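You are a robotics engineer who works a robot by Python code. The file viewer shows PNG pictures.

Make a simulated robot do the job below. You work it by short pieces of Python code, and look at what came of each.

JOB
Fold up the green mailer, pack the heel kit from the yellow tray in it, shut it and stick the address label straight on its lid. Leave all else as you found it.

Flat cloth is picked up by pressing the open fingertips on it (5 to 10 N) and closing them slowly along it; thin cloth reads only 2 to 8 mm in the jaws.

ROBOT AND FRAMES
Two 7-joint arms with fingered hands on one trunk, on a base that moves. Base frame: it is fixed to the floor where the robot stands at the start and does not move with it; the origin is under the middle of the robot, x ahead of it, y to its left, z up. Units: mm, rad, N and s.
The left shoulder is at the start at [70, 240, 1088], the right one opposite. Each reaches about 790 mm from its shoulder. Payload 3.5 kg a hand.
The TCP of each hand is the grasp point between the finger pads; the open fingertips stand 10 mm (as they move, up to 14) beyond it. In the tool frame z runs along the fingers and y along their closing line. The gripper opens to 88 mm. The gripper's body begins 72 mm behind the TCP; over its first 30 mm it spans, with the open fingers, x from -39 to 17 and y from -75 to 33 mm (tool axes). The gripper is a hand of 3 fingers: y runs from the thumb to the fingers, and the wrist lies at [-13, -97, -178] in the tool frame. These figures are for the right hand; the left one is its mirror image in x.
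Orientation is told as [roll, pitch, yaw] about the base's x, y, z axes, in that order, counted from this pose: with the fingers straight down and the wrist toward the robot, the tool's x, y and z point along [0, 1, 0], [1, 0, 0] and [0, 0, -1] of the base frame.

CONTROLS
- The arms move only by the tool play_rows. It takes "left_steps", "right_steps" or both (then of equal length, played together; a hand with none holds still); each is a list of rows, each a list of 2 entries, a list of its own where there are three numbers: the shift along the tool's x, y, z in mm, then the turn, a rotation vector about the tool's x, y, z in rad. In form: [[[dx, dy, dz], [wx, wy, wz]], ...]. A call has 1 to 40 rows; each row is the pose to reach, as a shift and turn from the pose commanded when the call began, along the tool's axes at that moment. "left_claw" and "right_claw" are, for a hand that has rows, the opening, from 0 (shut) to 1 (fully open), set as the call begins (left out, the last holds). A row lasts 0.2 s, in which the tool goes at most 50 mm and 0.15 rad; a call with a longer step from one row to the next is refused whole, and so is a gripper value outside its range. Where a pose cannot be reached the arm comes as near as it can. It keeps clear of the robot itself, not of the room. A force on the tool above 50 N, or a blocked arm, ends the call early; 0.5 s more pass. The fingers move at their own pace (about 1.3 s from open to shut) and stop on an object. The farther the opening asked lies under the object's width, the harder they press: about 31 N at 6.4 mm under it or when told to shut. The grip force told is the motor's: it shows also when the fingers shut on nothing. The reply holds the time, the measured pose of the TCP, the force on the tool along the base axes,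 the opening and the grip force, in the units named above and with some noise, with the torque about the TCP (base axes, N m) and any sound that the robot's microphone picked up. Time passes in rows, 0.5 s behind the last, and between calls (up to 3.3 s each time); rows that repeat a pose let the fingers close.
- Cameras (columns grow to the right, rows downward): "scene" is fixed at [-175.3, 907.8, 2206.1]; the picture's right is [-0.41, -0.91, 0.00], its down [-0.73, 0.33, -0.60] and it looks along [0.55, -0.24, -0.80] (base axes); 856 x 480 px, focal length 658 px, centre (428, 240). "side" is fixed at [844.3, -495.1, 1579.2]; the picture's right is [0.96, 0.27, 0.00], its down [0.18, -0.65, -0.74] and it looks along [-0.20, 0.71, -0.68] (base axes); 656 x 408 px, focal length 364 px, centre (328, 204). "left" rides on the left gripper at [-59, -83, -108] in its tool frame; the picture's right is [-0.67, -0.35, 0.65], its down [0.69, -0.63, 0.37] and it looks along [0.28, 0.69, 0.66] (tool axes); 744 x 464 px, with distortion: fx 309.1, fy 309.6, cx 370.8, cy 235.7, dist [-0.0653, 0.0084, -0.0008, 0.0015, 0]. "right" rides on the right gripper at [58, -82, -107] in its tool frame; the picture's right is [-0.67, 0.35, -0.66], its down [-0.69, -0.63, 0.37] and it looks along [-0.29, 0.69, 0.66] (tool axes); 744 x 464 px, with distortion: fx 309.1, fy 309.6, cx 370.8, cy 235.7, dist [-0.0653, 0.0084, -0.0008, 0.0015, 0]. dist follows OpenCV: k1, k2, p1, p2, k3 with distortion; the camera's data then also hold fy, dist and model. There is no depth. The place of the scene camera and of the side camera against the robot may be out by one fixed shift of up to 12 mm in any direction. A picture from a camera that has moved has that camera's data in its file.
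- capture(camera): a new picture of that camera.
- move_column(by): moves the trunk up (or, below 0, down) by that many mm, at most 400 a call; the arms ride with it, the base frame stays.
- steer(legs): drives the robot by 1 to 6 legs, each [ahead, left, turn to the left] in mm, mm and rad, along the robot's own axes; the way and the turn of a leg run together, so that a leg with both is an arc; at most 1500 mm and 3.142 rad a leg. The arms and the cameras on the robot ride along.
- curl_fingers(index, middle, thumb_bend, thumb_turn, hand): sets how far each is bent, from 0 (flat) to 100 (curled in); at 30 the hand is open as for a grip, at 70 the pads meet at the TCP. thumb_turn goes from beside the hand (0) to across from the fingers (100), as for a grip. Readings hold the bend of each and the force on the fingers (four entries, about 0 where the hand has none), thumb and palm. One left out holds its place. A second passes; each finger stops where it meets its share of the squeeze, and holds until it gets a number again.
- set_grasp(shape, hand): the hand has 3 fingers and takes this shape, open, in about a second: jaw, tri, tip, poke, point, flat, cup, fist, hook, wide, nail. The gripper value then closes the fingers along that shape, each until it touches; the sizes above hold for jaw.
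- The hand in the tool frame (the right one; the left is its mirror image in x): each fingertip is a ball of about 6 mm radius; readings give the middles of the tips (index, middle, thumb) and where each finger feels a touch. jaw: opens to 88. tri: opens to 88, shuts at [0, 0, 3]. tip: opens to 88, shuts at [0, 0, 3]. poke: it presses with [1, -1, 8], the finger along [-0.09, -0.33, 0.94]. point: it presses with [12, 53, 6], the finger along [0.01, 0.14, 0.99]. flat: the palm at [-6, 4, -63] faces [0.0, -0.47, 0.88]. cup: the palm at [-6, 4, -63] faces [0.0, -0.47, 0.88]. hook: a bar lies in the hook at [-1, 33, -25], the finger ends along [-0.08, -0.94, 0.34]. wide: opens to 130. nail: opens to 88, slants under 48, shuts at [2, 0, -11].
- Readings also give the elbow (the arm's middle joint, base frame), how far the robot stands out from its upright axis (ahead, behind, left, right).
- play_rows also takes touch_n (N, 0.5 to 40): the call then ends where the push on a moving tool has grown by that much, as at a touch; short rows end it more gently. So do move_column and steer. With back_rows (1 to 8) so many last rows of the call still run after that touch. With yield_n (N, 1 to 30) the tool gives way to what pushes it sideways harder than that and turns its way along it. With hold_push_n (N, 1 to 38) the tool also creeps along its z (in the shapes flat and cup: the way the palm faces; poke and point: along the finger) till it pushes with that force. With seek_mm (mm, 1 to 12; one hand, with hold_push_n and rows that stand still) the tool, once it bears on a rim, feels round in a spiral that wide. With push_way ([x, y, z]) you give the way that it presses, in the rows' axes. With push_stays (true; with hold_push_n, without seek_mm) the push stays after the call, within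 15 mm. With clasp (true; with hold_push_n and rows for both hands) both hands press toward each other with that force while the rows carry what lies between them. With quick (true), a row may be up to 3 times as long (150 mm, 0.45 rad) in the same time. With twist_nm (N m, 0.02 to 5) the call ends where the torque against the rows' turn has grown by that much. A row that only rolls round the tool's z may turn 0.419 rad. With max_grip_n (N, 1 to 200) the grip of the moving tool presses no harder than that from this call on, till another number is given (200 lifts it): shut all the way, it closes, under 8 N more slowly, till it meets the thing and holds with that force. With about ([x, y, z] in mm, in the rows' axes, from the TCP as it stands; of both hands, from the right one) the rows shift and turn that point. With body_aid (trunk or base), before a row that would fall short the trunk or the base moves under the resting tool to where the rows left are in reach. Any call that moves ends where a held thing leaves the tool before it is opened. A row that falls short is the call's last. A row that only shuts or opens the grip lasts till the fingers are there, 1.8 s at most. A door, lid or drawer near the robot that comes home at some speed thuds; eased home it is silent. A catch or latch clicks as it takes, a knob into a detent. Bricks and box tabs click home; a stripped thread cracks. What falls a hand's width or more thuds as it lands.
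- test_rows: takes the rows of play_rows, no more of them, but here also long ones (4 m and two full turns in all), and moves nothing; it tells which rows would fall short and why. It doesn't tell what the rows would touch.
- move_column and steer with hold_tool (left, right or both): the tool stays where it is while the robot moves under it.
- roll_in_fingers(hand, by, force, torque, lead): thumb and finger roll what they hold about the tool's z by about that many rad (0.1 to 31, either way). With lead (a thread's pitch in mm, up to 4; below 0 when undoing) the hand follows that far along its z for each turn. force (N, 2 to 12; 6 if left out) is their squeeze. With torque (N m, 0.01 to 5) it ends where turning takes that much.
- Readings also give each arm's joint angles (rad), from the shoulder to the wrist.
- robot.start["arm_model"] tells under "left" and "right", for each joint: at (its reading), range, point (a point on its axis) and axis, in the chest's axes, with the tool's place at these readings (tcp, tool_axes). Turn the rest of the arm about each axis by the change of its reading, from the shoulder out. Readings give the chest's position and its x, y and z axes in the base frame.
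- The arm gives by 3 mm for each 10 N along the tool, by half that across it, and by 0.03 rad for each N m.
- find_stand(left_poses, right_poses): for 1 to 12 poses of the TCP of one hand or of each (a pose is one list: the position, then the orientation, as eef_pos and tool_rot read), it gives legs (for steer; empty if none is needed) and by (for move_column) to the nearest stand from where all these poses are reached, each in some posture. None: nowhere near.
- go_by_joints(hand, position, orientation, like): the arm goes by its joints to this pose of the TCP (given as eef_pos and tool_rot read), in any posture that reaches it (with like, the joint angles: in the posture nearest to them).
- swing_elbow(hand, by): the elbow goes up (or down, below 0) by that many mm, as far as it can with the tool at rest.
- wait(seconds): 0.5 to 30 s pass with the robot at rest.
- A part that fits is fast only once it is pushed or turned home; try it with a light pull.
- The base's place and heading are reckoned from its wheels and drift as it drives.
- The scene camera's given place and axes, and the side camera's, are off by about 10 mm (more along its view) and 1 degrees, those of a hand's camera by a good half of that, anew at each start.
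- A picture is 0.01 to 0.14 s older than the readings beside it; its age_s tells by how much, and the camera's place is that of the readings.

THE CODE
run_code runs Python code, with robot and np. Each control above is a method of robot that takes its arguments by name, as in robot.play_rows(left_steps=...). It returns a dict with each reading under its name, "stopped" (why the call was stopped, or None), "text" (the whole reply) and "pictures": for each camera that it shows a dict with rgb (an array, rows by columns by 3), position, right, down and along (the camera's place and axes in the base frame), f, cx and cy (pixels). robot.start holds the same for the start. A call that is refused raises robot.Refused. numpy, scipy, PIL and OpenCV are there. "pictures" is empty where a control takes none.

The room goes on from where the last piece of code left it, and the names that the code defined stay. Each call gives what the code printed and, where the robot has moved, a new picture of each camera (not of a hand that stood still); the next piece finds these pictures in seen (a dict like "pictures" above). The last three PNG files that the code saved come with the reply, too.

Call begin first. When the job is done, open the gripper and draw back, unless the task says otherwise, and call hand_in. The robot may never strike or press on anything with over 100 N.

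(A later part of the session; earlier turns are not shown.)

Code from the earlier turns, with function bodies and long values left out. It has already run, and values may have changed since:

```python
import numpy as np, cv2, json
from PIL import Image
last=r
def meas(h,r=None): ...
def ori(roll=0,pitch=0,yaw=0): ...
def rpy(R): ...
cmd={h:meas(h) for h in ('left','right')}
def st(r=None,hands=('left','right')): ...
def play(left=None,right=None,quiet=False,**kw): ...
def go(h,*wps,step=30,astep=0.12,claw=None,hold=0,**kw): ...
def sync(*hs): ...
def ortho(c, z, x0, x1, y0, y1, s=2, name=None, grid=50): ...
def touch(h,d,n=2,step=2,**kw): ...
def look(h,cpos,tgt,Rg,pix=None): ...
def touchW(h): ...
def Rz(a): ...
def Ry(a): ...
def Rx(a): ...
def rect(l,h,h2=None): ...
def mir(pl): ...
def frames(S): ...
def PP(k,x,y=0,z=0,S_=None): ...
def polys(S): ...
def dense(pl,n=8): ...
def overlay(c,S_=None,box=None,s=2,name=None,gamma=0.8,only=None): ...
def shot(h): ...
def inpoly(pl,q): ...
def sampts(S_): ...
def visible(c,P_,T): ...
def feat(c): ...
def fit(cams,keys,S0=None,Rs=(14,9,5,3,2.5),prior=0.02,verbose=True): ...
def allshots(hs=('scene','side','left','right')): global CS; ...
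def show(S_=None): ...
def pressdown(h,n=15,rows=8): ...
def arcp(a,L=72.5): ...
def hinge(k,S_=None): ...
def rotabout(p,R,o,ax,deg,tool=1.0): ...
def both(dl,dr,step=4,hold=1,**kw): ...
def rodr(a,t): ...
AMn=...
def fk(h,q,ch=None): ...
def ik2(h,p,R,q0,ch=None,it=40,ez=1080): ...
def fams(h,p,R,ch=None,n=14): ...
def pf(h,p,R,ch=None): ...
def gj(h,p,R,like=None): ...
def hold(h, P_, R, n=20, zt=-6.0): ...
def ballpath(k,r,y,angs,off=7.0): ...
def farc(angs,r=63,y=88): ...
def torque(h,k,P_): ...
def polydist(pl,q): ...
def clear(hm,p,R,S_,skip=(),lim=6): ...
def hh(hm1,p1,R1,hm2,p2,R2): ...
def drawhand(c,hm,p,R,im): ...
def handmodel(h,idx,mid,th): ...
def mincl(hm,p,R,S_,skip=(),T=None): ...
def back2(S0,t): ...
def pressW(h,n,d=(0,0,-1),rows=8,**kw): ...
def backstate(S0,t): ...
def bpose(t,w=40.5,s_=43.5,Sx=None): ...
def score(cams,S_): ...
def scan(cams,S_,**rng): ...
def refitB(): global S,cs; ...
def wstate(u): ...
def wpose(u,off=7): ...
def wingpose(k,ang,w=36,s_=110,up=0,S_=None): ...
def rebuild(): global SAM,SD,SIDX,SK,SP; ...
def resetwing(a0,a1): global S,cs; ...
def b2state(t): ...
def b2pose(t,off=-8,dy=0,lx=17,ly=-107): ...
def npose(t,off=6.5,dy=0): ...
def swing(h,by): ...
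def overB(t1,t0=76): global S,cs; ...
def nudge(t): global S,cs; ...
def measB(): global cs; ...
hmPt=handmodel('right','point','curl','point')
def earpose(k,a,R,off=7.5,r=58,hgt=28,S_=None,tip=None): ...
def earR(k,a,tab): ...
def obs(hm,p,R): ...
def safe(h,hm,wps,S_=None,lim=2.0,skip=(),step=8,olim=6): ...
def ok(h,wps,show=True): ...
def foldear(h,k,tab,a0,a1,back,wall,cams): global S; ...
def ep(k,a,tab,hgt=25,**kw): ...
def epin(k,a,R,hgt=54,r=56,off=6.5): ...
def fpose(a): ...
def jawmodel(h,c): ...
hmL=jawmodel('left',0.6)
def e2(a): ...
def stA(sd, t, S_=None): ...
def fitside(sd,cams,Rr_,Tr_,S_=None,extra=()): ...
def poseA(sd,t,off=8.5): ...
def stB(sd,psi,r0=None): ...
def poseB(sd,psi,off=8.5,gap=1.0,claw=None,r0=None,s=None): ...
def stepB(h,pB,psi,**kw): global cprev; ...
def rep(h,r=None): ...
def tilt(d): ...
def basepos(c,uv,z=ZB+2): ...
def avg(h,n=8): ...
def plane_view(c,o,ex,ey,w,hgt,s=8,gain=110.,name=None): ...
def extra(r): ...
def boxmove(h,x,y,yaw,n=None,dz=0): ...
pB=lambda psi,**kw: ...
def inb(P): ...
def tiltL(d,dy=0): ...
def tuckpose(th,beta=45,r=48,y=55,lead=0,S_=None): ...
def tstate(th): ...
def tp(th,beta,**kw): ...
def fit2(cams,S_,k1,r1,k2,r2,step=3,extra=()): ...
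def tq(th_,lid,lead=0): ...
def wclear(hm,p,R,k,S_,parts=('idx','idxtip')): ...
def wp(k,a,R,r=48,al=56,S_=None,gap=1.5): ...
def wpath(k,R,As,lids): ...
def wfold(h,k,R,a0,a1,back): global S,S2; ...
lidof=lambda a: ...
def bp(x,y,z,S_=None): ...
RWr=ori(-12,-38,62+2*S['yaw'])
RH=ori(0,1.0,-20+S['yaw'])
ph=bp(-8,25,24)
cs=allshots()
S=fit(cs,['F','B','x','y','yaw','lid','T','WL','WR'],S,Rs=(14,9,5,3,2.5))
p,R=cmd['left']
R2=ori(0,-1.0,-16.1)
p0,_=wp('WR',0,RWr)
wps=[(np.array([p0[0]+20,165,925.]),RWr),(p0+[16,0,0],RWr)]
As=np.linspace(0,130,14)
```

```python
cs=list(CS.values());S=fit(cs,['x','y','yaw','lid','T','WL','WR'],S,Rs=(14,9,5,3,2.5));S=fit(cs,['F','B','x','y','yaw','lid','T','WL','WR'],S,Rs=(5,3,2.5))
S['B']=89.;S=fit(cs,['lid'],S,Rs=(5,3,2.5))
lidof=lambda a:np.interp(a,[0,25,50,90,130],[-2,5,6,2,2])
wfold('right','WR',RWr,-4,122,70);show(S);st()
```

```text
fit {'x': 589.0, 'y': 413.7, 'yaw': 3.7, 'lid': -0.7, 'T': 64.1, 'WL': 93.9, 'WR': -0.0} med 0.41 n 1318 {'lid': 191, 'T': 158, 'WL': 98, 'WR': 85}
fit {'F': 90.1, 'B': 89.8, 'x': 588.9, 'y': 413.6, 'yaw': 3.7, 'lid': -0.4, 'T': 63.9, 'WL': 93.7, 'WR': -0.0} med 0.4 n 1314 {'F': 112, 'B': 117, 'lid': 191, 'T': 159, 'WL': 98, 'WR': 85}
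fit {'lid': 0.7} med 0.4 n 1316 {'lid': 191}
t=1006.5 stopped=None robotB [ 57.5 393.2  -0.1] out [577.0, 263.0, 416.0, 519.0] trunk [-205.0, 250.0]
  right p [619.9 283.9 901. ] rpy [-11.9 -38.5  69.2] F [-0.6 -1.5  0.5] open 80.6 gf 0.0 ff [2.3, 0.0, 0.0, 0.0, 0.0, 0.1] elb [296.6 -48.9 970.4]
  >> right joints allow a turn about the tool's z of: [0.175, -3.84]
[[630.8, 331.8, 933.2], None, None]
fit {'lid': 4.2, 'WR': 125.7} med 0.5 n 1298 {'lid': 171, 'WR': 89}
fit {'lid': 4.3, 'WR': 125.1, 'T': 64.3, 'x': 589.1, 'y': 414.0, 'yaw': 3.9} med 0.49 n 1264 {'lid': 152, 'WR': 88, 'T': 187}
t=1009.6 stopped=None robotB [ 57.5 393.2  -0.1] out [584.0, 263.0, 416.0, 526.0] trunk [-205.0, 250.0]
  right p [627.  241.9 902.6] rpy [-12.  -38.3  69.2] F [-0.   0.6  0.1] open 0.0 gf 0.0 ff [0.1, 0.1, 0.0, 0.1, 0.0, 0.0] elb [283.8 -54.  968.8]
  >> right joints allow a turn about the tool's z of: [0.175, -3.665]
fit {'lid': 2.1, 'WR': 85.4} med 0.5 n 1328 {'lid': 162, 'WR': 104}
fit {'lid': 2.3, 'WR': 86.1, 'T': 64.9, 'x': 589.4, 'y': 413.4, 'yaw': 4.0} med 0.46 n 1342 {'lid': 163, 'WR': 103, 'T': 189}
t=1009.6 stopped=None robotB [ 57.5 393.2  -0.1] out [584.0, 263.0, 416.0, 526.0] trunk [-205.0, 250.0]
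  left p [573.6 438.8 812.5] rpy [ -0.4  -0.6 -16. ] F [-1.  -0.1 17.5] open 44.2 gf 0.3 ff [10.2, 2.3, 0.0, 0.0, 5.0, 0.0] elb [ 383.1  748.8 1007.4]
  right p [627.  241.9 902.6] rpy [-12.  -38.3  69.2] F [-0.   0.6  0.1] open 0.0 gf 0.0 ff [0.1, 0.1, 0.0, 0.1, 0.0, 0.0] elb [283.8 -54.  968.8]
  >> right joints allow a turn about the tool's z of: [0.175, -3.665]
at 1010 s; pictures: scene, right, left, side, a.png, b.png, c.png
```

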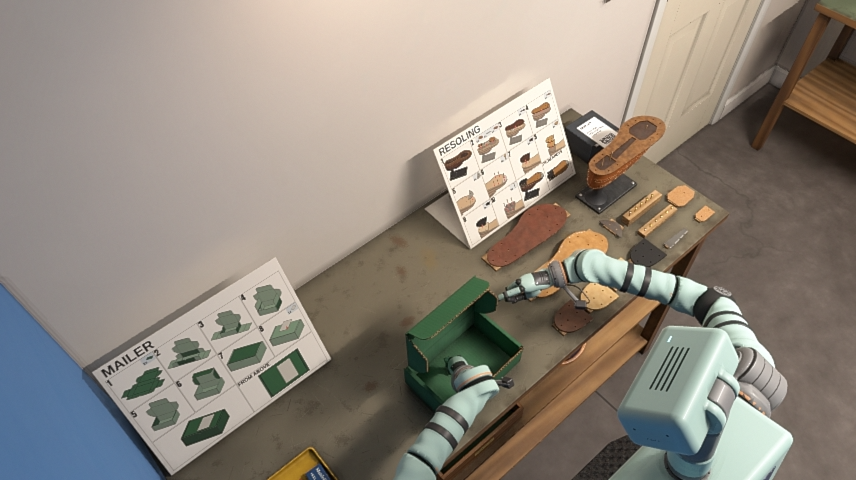

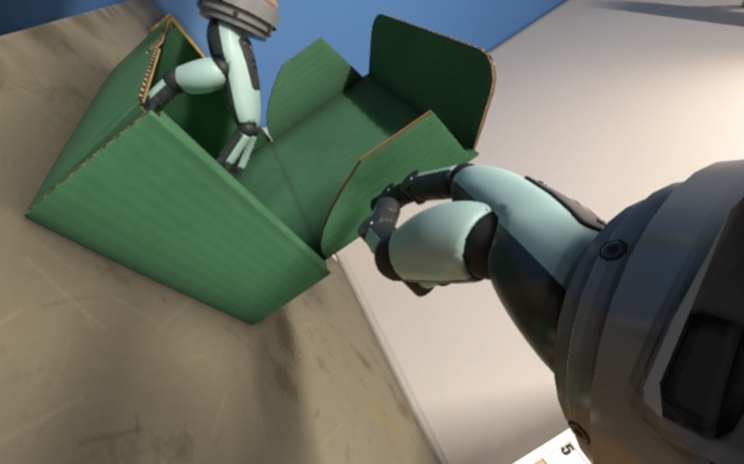

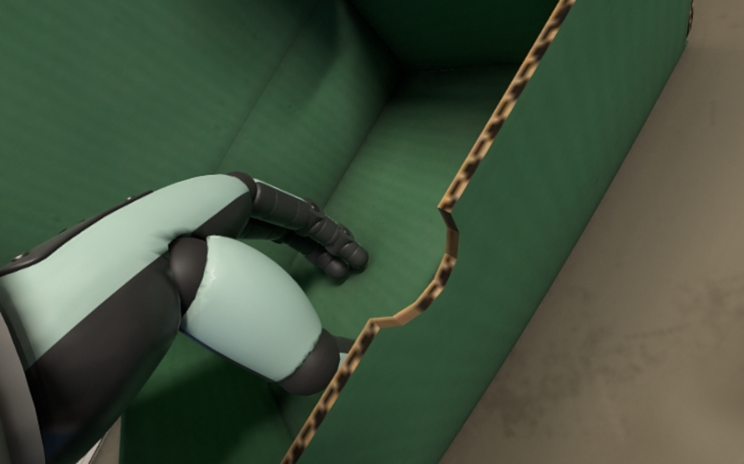

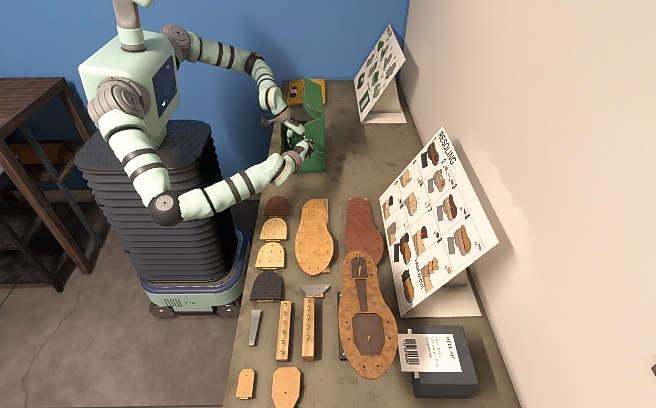

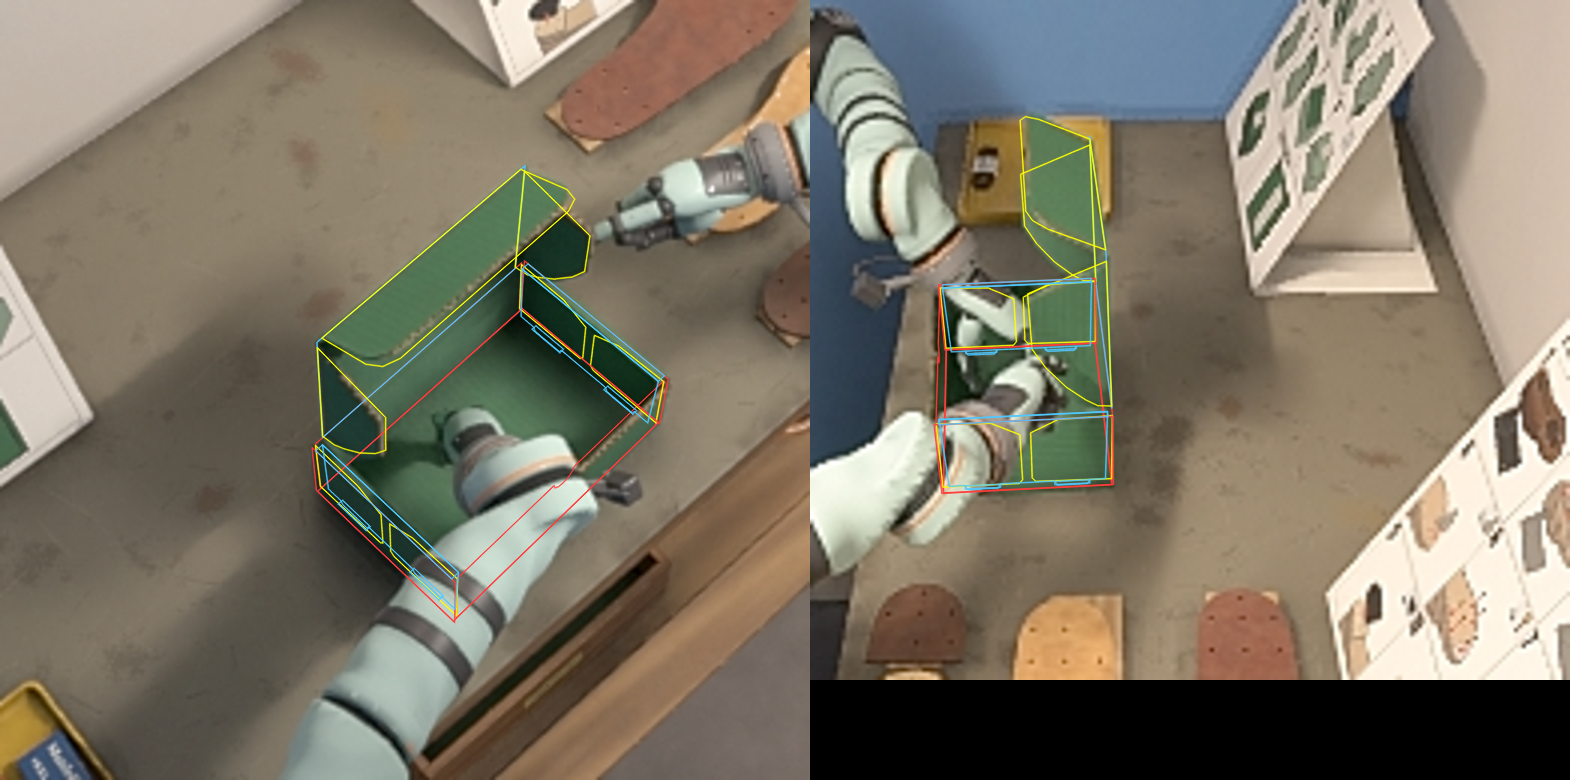

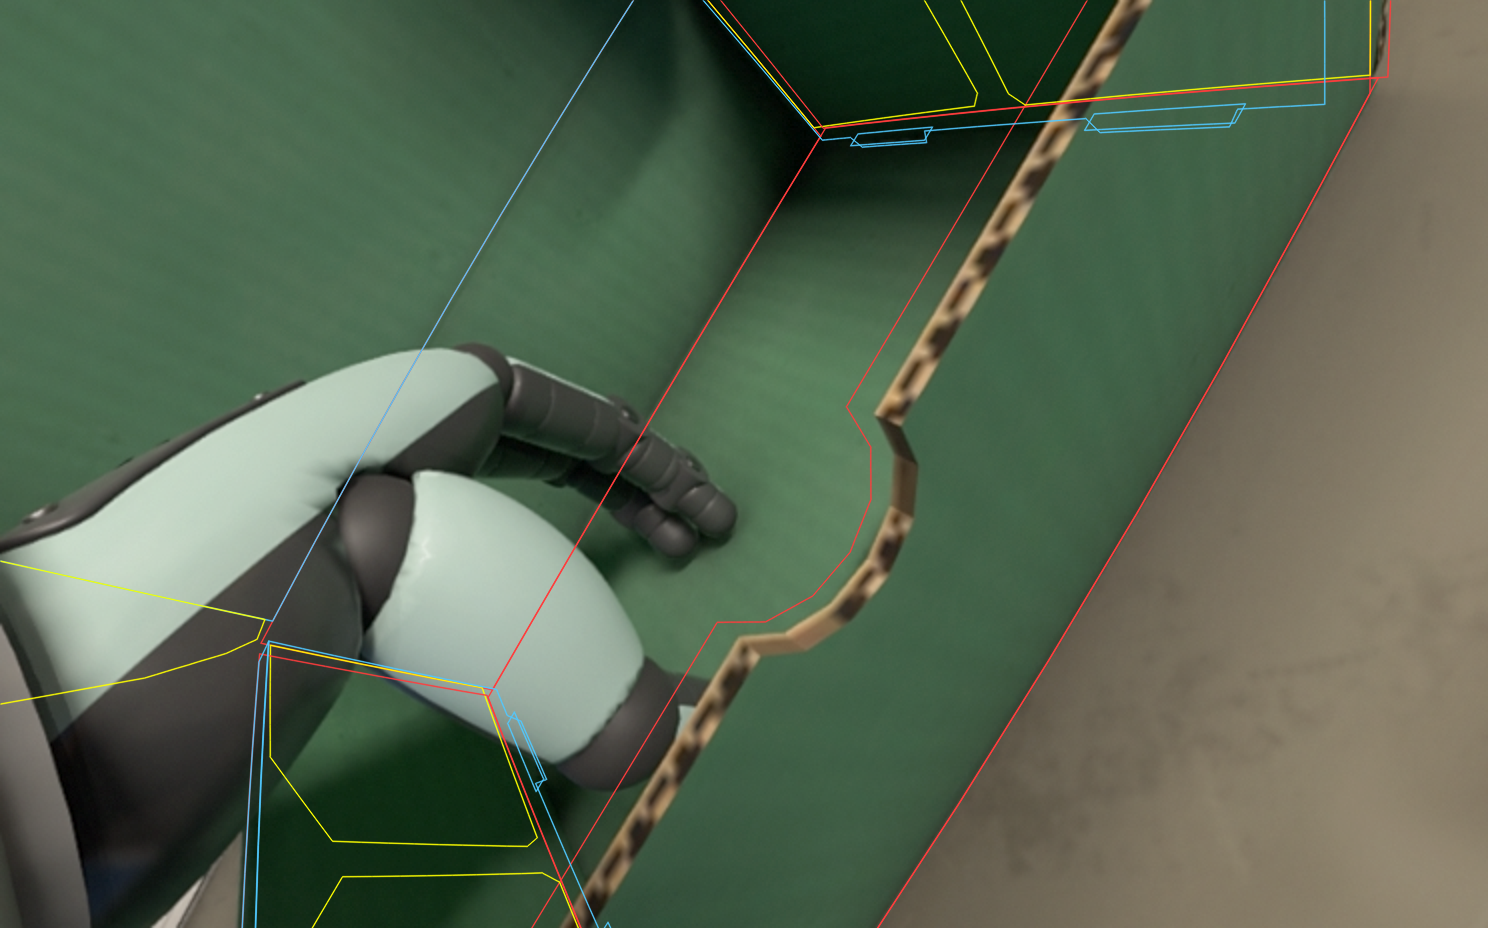

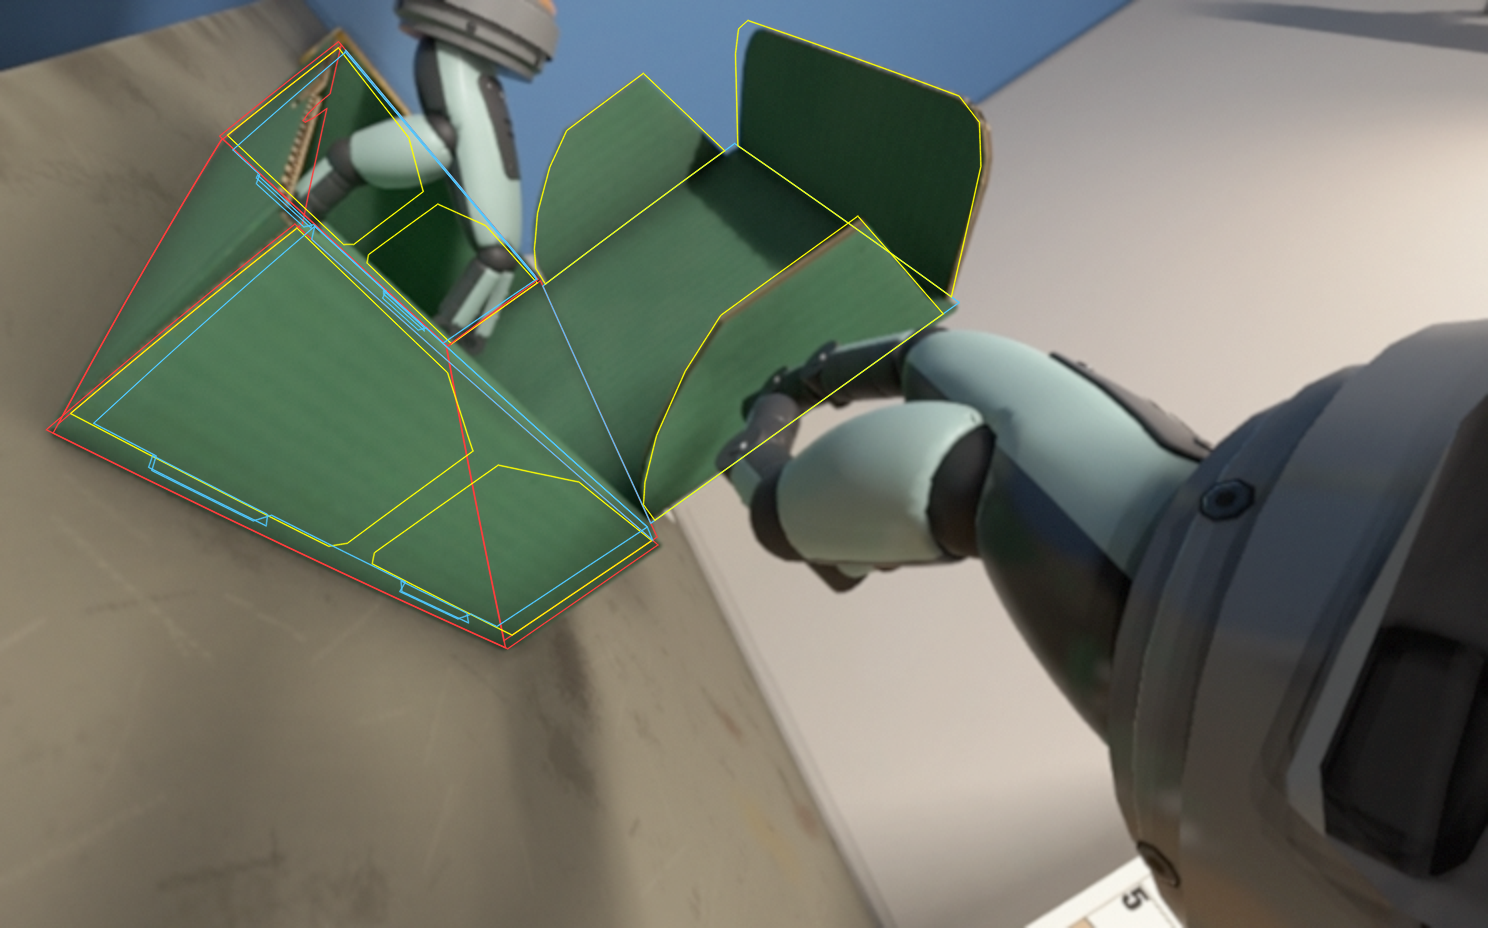

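```python
wfold('right','WR',RWr,70,130,76);show(S)
```

```text
t=1012.9 stopped=None robotB [ 57.5 393.2  -0.1] out [579.0, 263.0, 416.0, 516.0] trunk [-205.0, 250.0]
  right p [621.3 290.1 901.1] rpy [-12.  -38.4  69.2] F [-1.3 -1.7 -0.5] open 0.0 gf 0.0 ff [1.9, 0.0, 0.0, 0.0, 0.1, 0.0] elb [300.4 -43.4 974.9]
  >> right joints allow a turn about the tool's z of: [0.175, -6.283]
[[631.6, 338.7, 932.4], None, None]
fit {'lid': 1.7, 'WR': 137.5} med 0.56 n 1300 {'lid': 167, 'WR': 86}
fit {'lid': 1.9, 'WR': 133.8, 'T': 64.3, 'x': 589.9, 'y': 413.8, 'yaw': 3.8} med 0.53 n 1291 {'lid': 162, 'WR': 91, 'T': 179}
t=1015.4 stopped=None robotB [ 57.5 393.2  -0.1] out [582.0, 263.0, 416.0, 527.0] trunk [-205.0, 250.0]
  right p [624.3 246.2 901.4] rpy [-12.1 -38.2  69.2] F [0.8 0.5 0. ] open 80.7 gf 0.0 ff [0.1, 0.0, 0.0, 0.1, 0.1, 0.1] elb [285.5 -56.1 970.9]
  >> right joints allow a turn about the tool's z of: [0.175, -3.84]
fit {'lid': 2.0, 'WR': 93.4} med 0.49 n 1295 {'lid': 158, 'WR': 105}
fit {'lid': 1.9, 'WR': 93.5, 'T': 64.2, 'x': 589.7, 'y': 413.7, 'yaw': 3.9} med 0.46 n 1305 {'lid': 158, 'WR': 105, 'T': 177}
at 1015 s; pictures: scene, right, side, a.png, b.png, c.png
```

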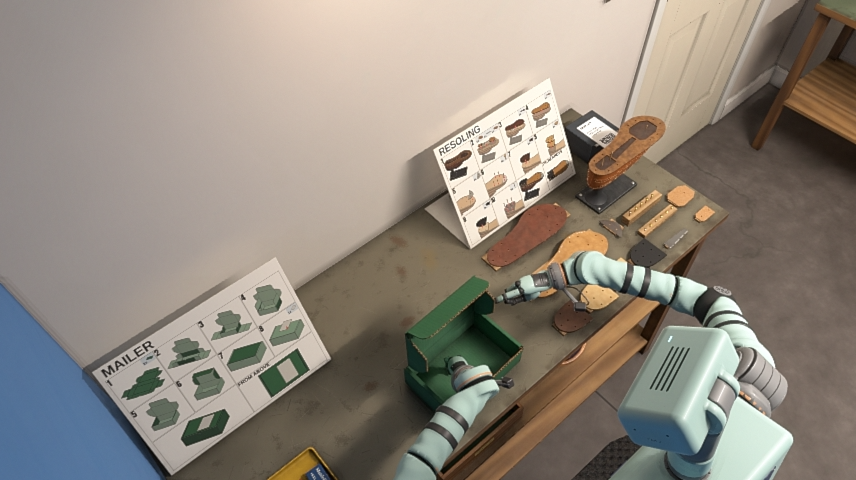

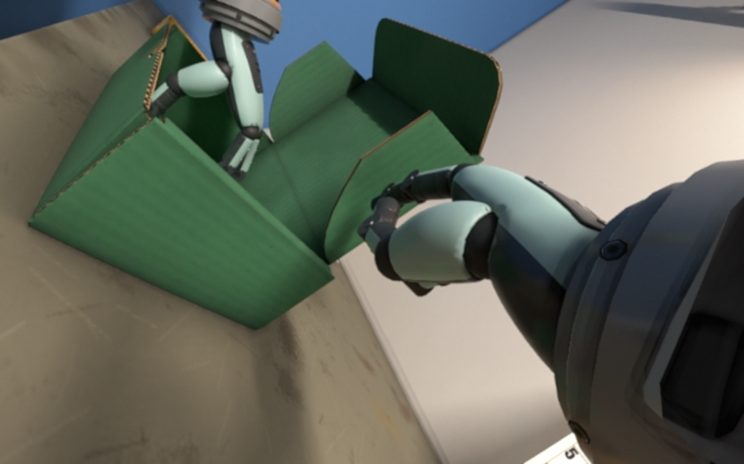

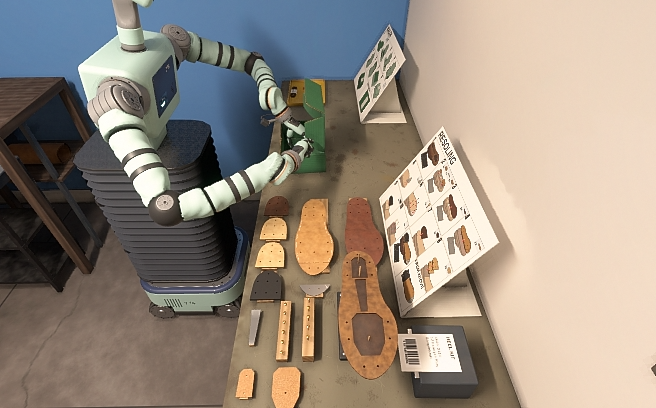

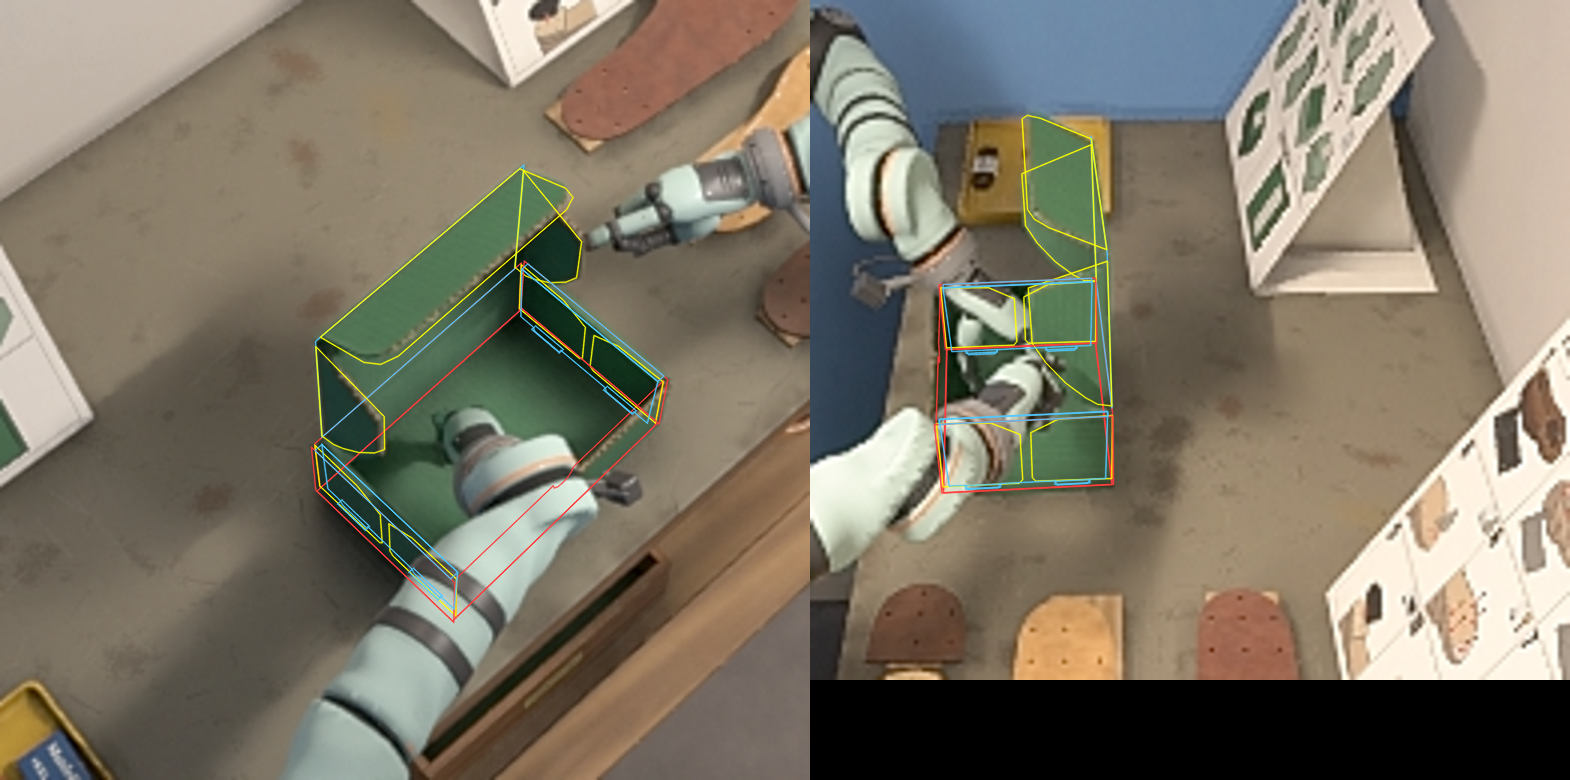

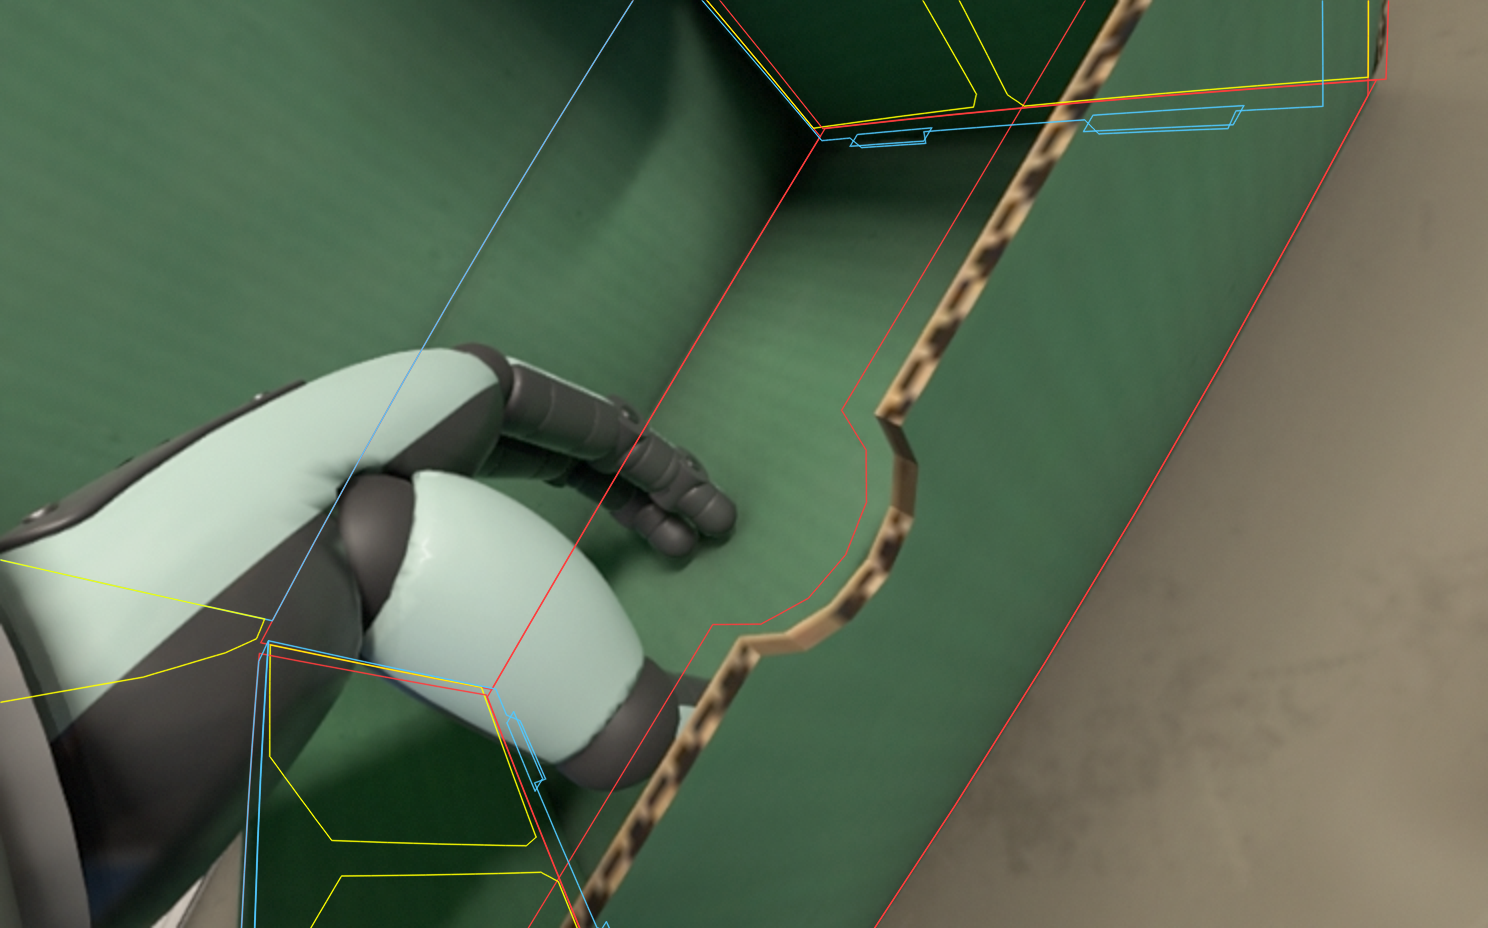

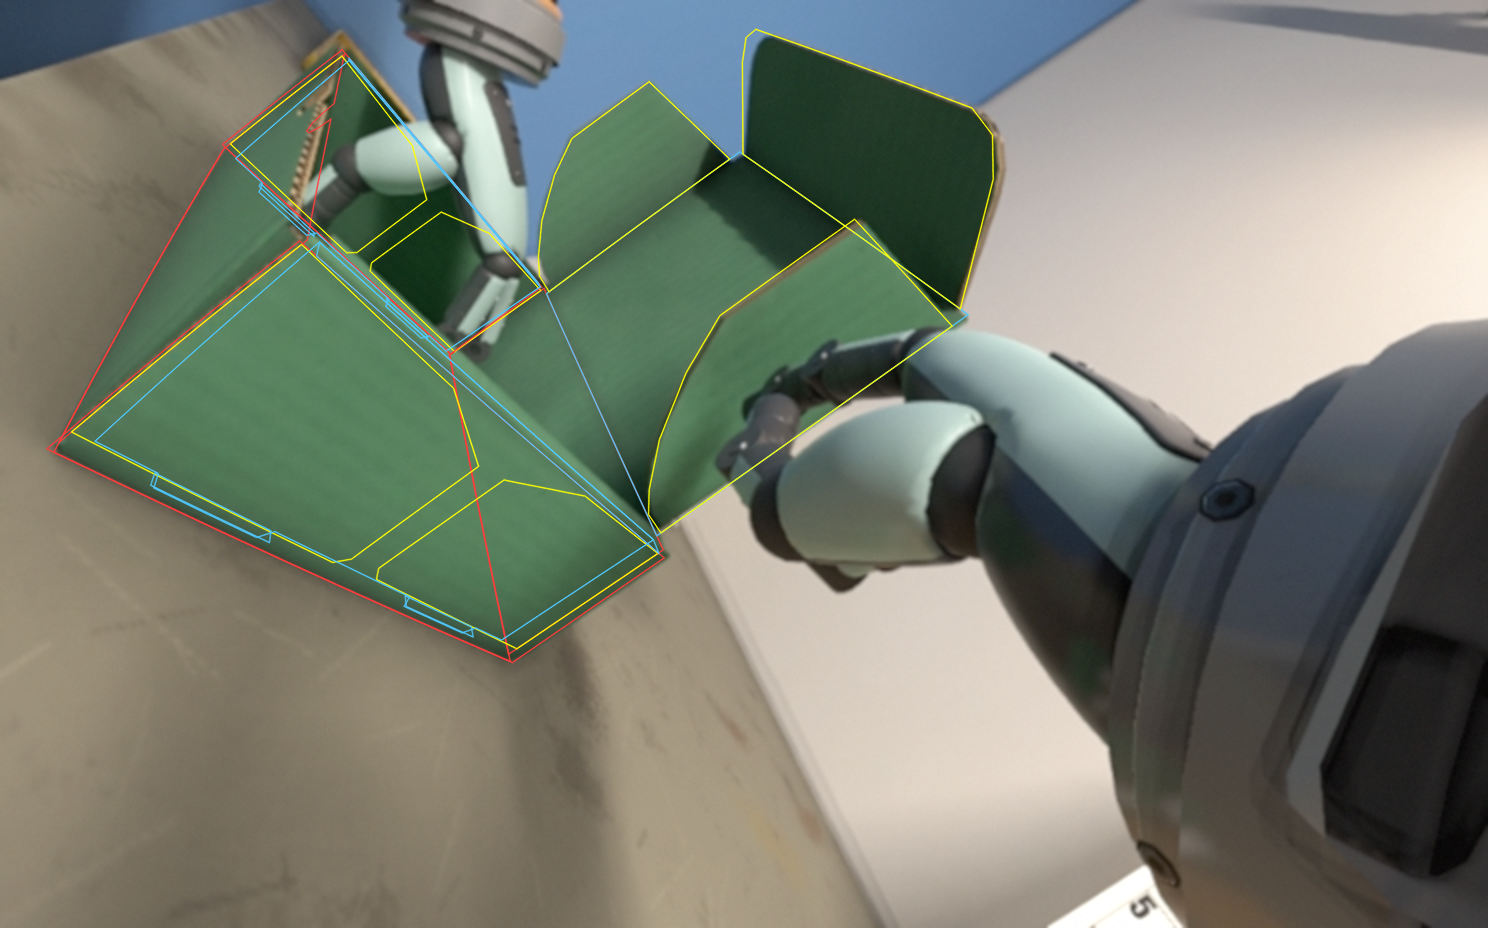

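```python
sync()
pr,Rr=cmd['right']
wps=[(pr+[-15,-45,25],Rr),(np.array([540,170,960.]),ori(0,-20,50))]
safe('right',hmPt,wps,lim=3);go('right',*wps)
pl,Rl=cmd['left']
wps=[(pl+[0,0,20],Rl),(pl+[-4,0,100],Rl),(np.array([515,470,945.]),Rl),(np.array([515,640,945.]),ori(0,0,10))]
safe('left',hmL,wps,lim=5,skip=('idxtip','midtip','thtip'));safe('left',hmL,wps,lim=-1)
go('left',wps[0],step=8,quiet=True);go('left',*wps[1:],step=25)
cs=allshots();S=fit(cs,['x','y','yaw','lid','T','WL','WR'],S,Rs=(5,3,2.5))
for cp,Rg in [((500,860,1000),ori(0,0,30)),((560,800,980),ori(0,0,50))]:
    p,R=look('left',np.array(cp,float),(580,920,810),Rg);print(p,rpy(R),obs(hmL,p,R));pf('left',p,R)
```

```text
min clearance 20.8 (80.8, 'soles', 'cam')
t=1017.1 stopped=None robotB [ 57.5 393.2  -0.1] out [577.0, 263.0, 416.0, 593.0] trunk [-205.0, 250.0]
  right p [541.1 169.1 963.3] rpy [ -0.2 -19.8  50. ] F [ 0.1 -0.4 -0.7] open 80.7 gf 0.0 ff [0.0, 0.0, 0.1, 0.1, 0.0, 0.1] elb [ 227.9 -134.4 1129.6]
  >> right joints allow a turn about the tool's z of: [0.0, -4.363]
min clearance 13.9 (188.2, 'tray', 'midtip')
min clearance 8.1 (188.2, 'tray', 'midtip')
t=1021.6 stopped=None robotB [ 57.5 393.2  -0.1] out [518.0, 263.0, 562.0, 593.0] trunk [-205.0, 250.0]
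  left p [513.  640.3 944.2] rpy [ 0.  -0.2 10.1] F [-0.4  0.3  0.1] open 52.0 gf 0.0 ff [0.0, 0.0, 0.0, 0.0, 0.0, 0.0] elb [ 281.5  892.  1136.6]
  >> left joints allow a turn about the tool's z of: [2.443, -0.698]
fit {'x': 589.6, 'y': 413.3, 'yaw': 4.0, 'lid': 2.1, 'T': 62.2, 'WL': 93.7, 'WR': 93.7} med 0.38 n 1577 {'lid': 184, 'T': 181, 'WL': 130, 'WR': 107}
[514.5 969.1 905.3] [10.7  4.7 36.2] (60.3, 'tray', 'idxtip')
left [514.5 969.1 905.3] [10.7  4.7 36.2]
     [1.16, 1.81, -1.34, 1.71, 1.47, -1.12, 1.33] 0.76 [ 193.1  915.8 1194.7]
     [1.21, 1.81, -1.4, 1.71, -2.28, 1.11, -2.41] 0.58 [ 193.8  915.3 1196.2]
     [1.55, 0.17, 1.78, 1.71, -0.57, -1.43, -0.66] 0.57 [ 433.8  618.5 1069.1]
[512.5 918.6 910.9] [21.8 -1.5 63.8] (68.7, 'tray', 'idxtip')
left [512.5 918.6 910.9] [21.8 -1.5 63.8]
     [1.41, 1.57, -1.51, 1.74, 1.66, -1.93, 2.2] 0.77 [ 263.3  896.5 1177.5]
     [1.62, -0.11, 1.78, 1.74, -1.27, -1.05, 0.01] 0.3 [ 419.2  533.6 1067.6]
     [1.76, 1.54, -1.96, 1.74, -2.57, 1.77, -2.05] 0.29 [ 274.2  883.9 1209.9]
     [0.68, 1.32, -0.46, 1.72, 2.86, 2.46, -2.81] 0.01 [ 246.8  901.9 1066.5]
at 1022 s; pictures: scene, right, left, side
```

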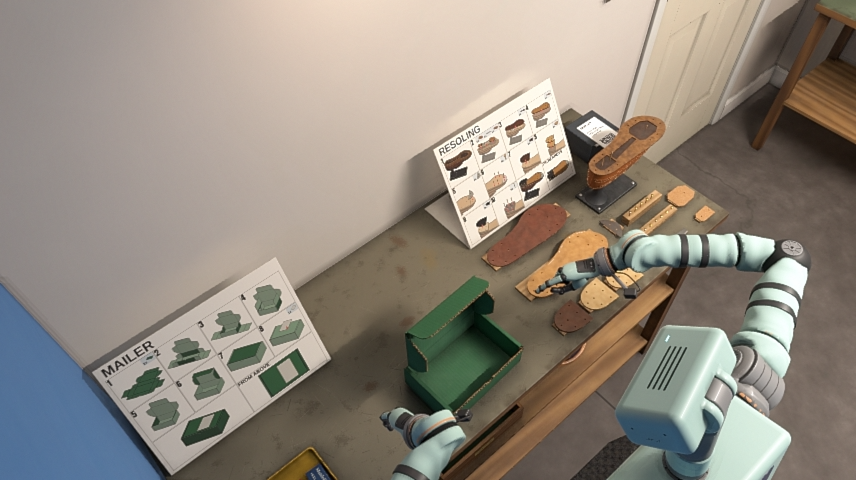

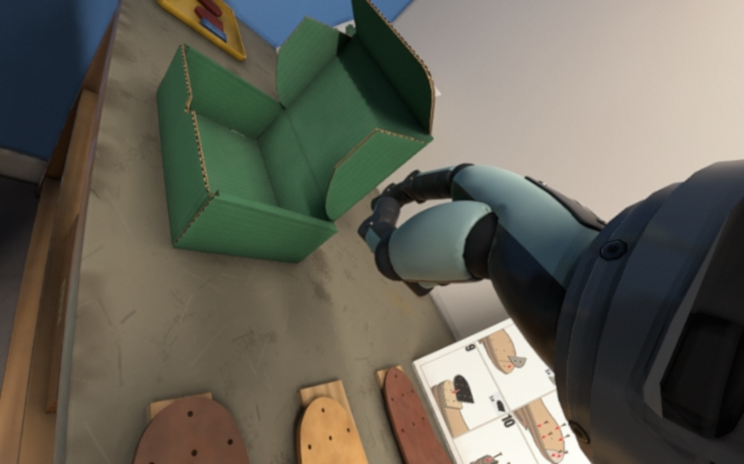

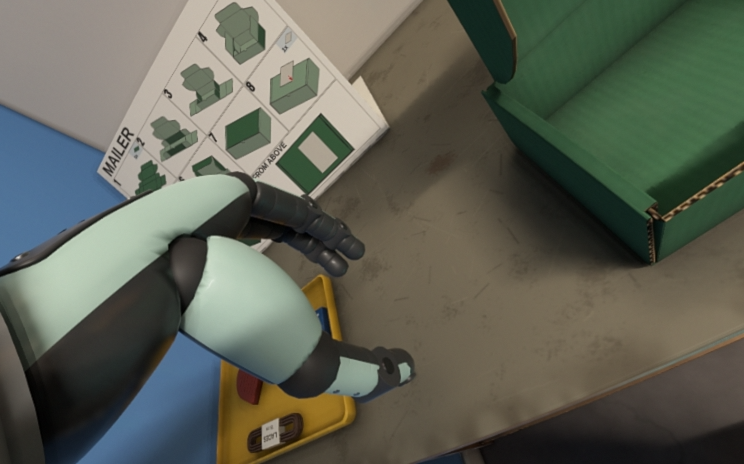

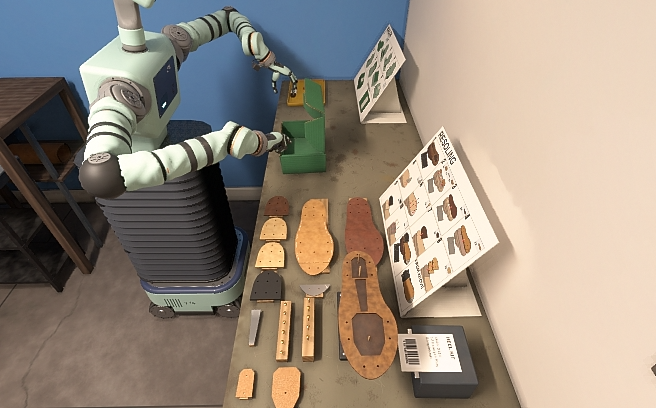

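```python
TV=[]
for cp,Rg in [((500,860,1000),ori(0,0,30)),((570,810,985),ori(0,0,50))]:
    p,R=look('left',np.array(cp,float),(580,920,810),Rg)
    safe('left',hmL,[(p,R)],lim=10);go('left',(p,R),hold=3,step=25);print(last['left_joint angles'])
    TV.append(avg('left',4))
for i,c in enumerate(TV): ortho(c,815,470,700,790,1090,s=4,name='ab'[i]+'.png',grid=20)
Image.fromarray(np.vstack([np.asarray(c['rgb']).astype(np.uint8) for c in TV])).resize((1116,1392),Image.BICUBIC).save('c.png')
```

```text
min clearance 92.3 (60.3, 'tray', 'idxtip')
t=1025.7 stopped=None robotB [ 57.5 393.2  -0.1] out [518.0, 263.0, 621.0, 592.0] trunk [-205.0, 250.0]
  left p [511.8 968.9 904.2] rpy [10.9  4.9 36.3] F [0.4 0.6 0.5] open 52.0 gf 0.1 ff [0.1, 0.0, 0.1, 0.0, 0.0, 0.0] elb [ 184.8  920.3 1186.6]
  >> left joints allow a turn about the tool's z of: [2.094, -1.222]
[0.813, 1.801, -0.96, 1.726, 1.475, -1.176, 1.34]
min clearance 92.9 (60.9, 'tray', 'idxtip')
t=1027.5 stopped=None robotB [ 57.5 393.2  -0.1] out [534.0, 263.0, 586.0, 594.0] trunk [-205.0, 250.0]
  left p [515.4 922.7 912.7] rpy [23.3  2.7 64.6] F [ 0.  -0.3 -0.4] open 52.0 gf 0.2 ff [0.0, 0.0, 0.0, 0.0, 0.1, 0.0] elb [ 258.6  904.6 1146.6]
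  >> left joints allow a turn about the tool's z of: [2.443, -0.698]
[1.147, 1.545, -1.115, 1.688, 1.747, -2.103, 2.147]
at 1027 s; pictures: scene, left, side, a.png, b.png, c.png
```

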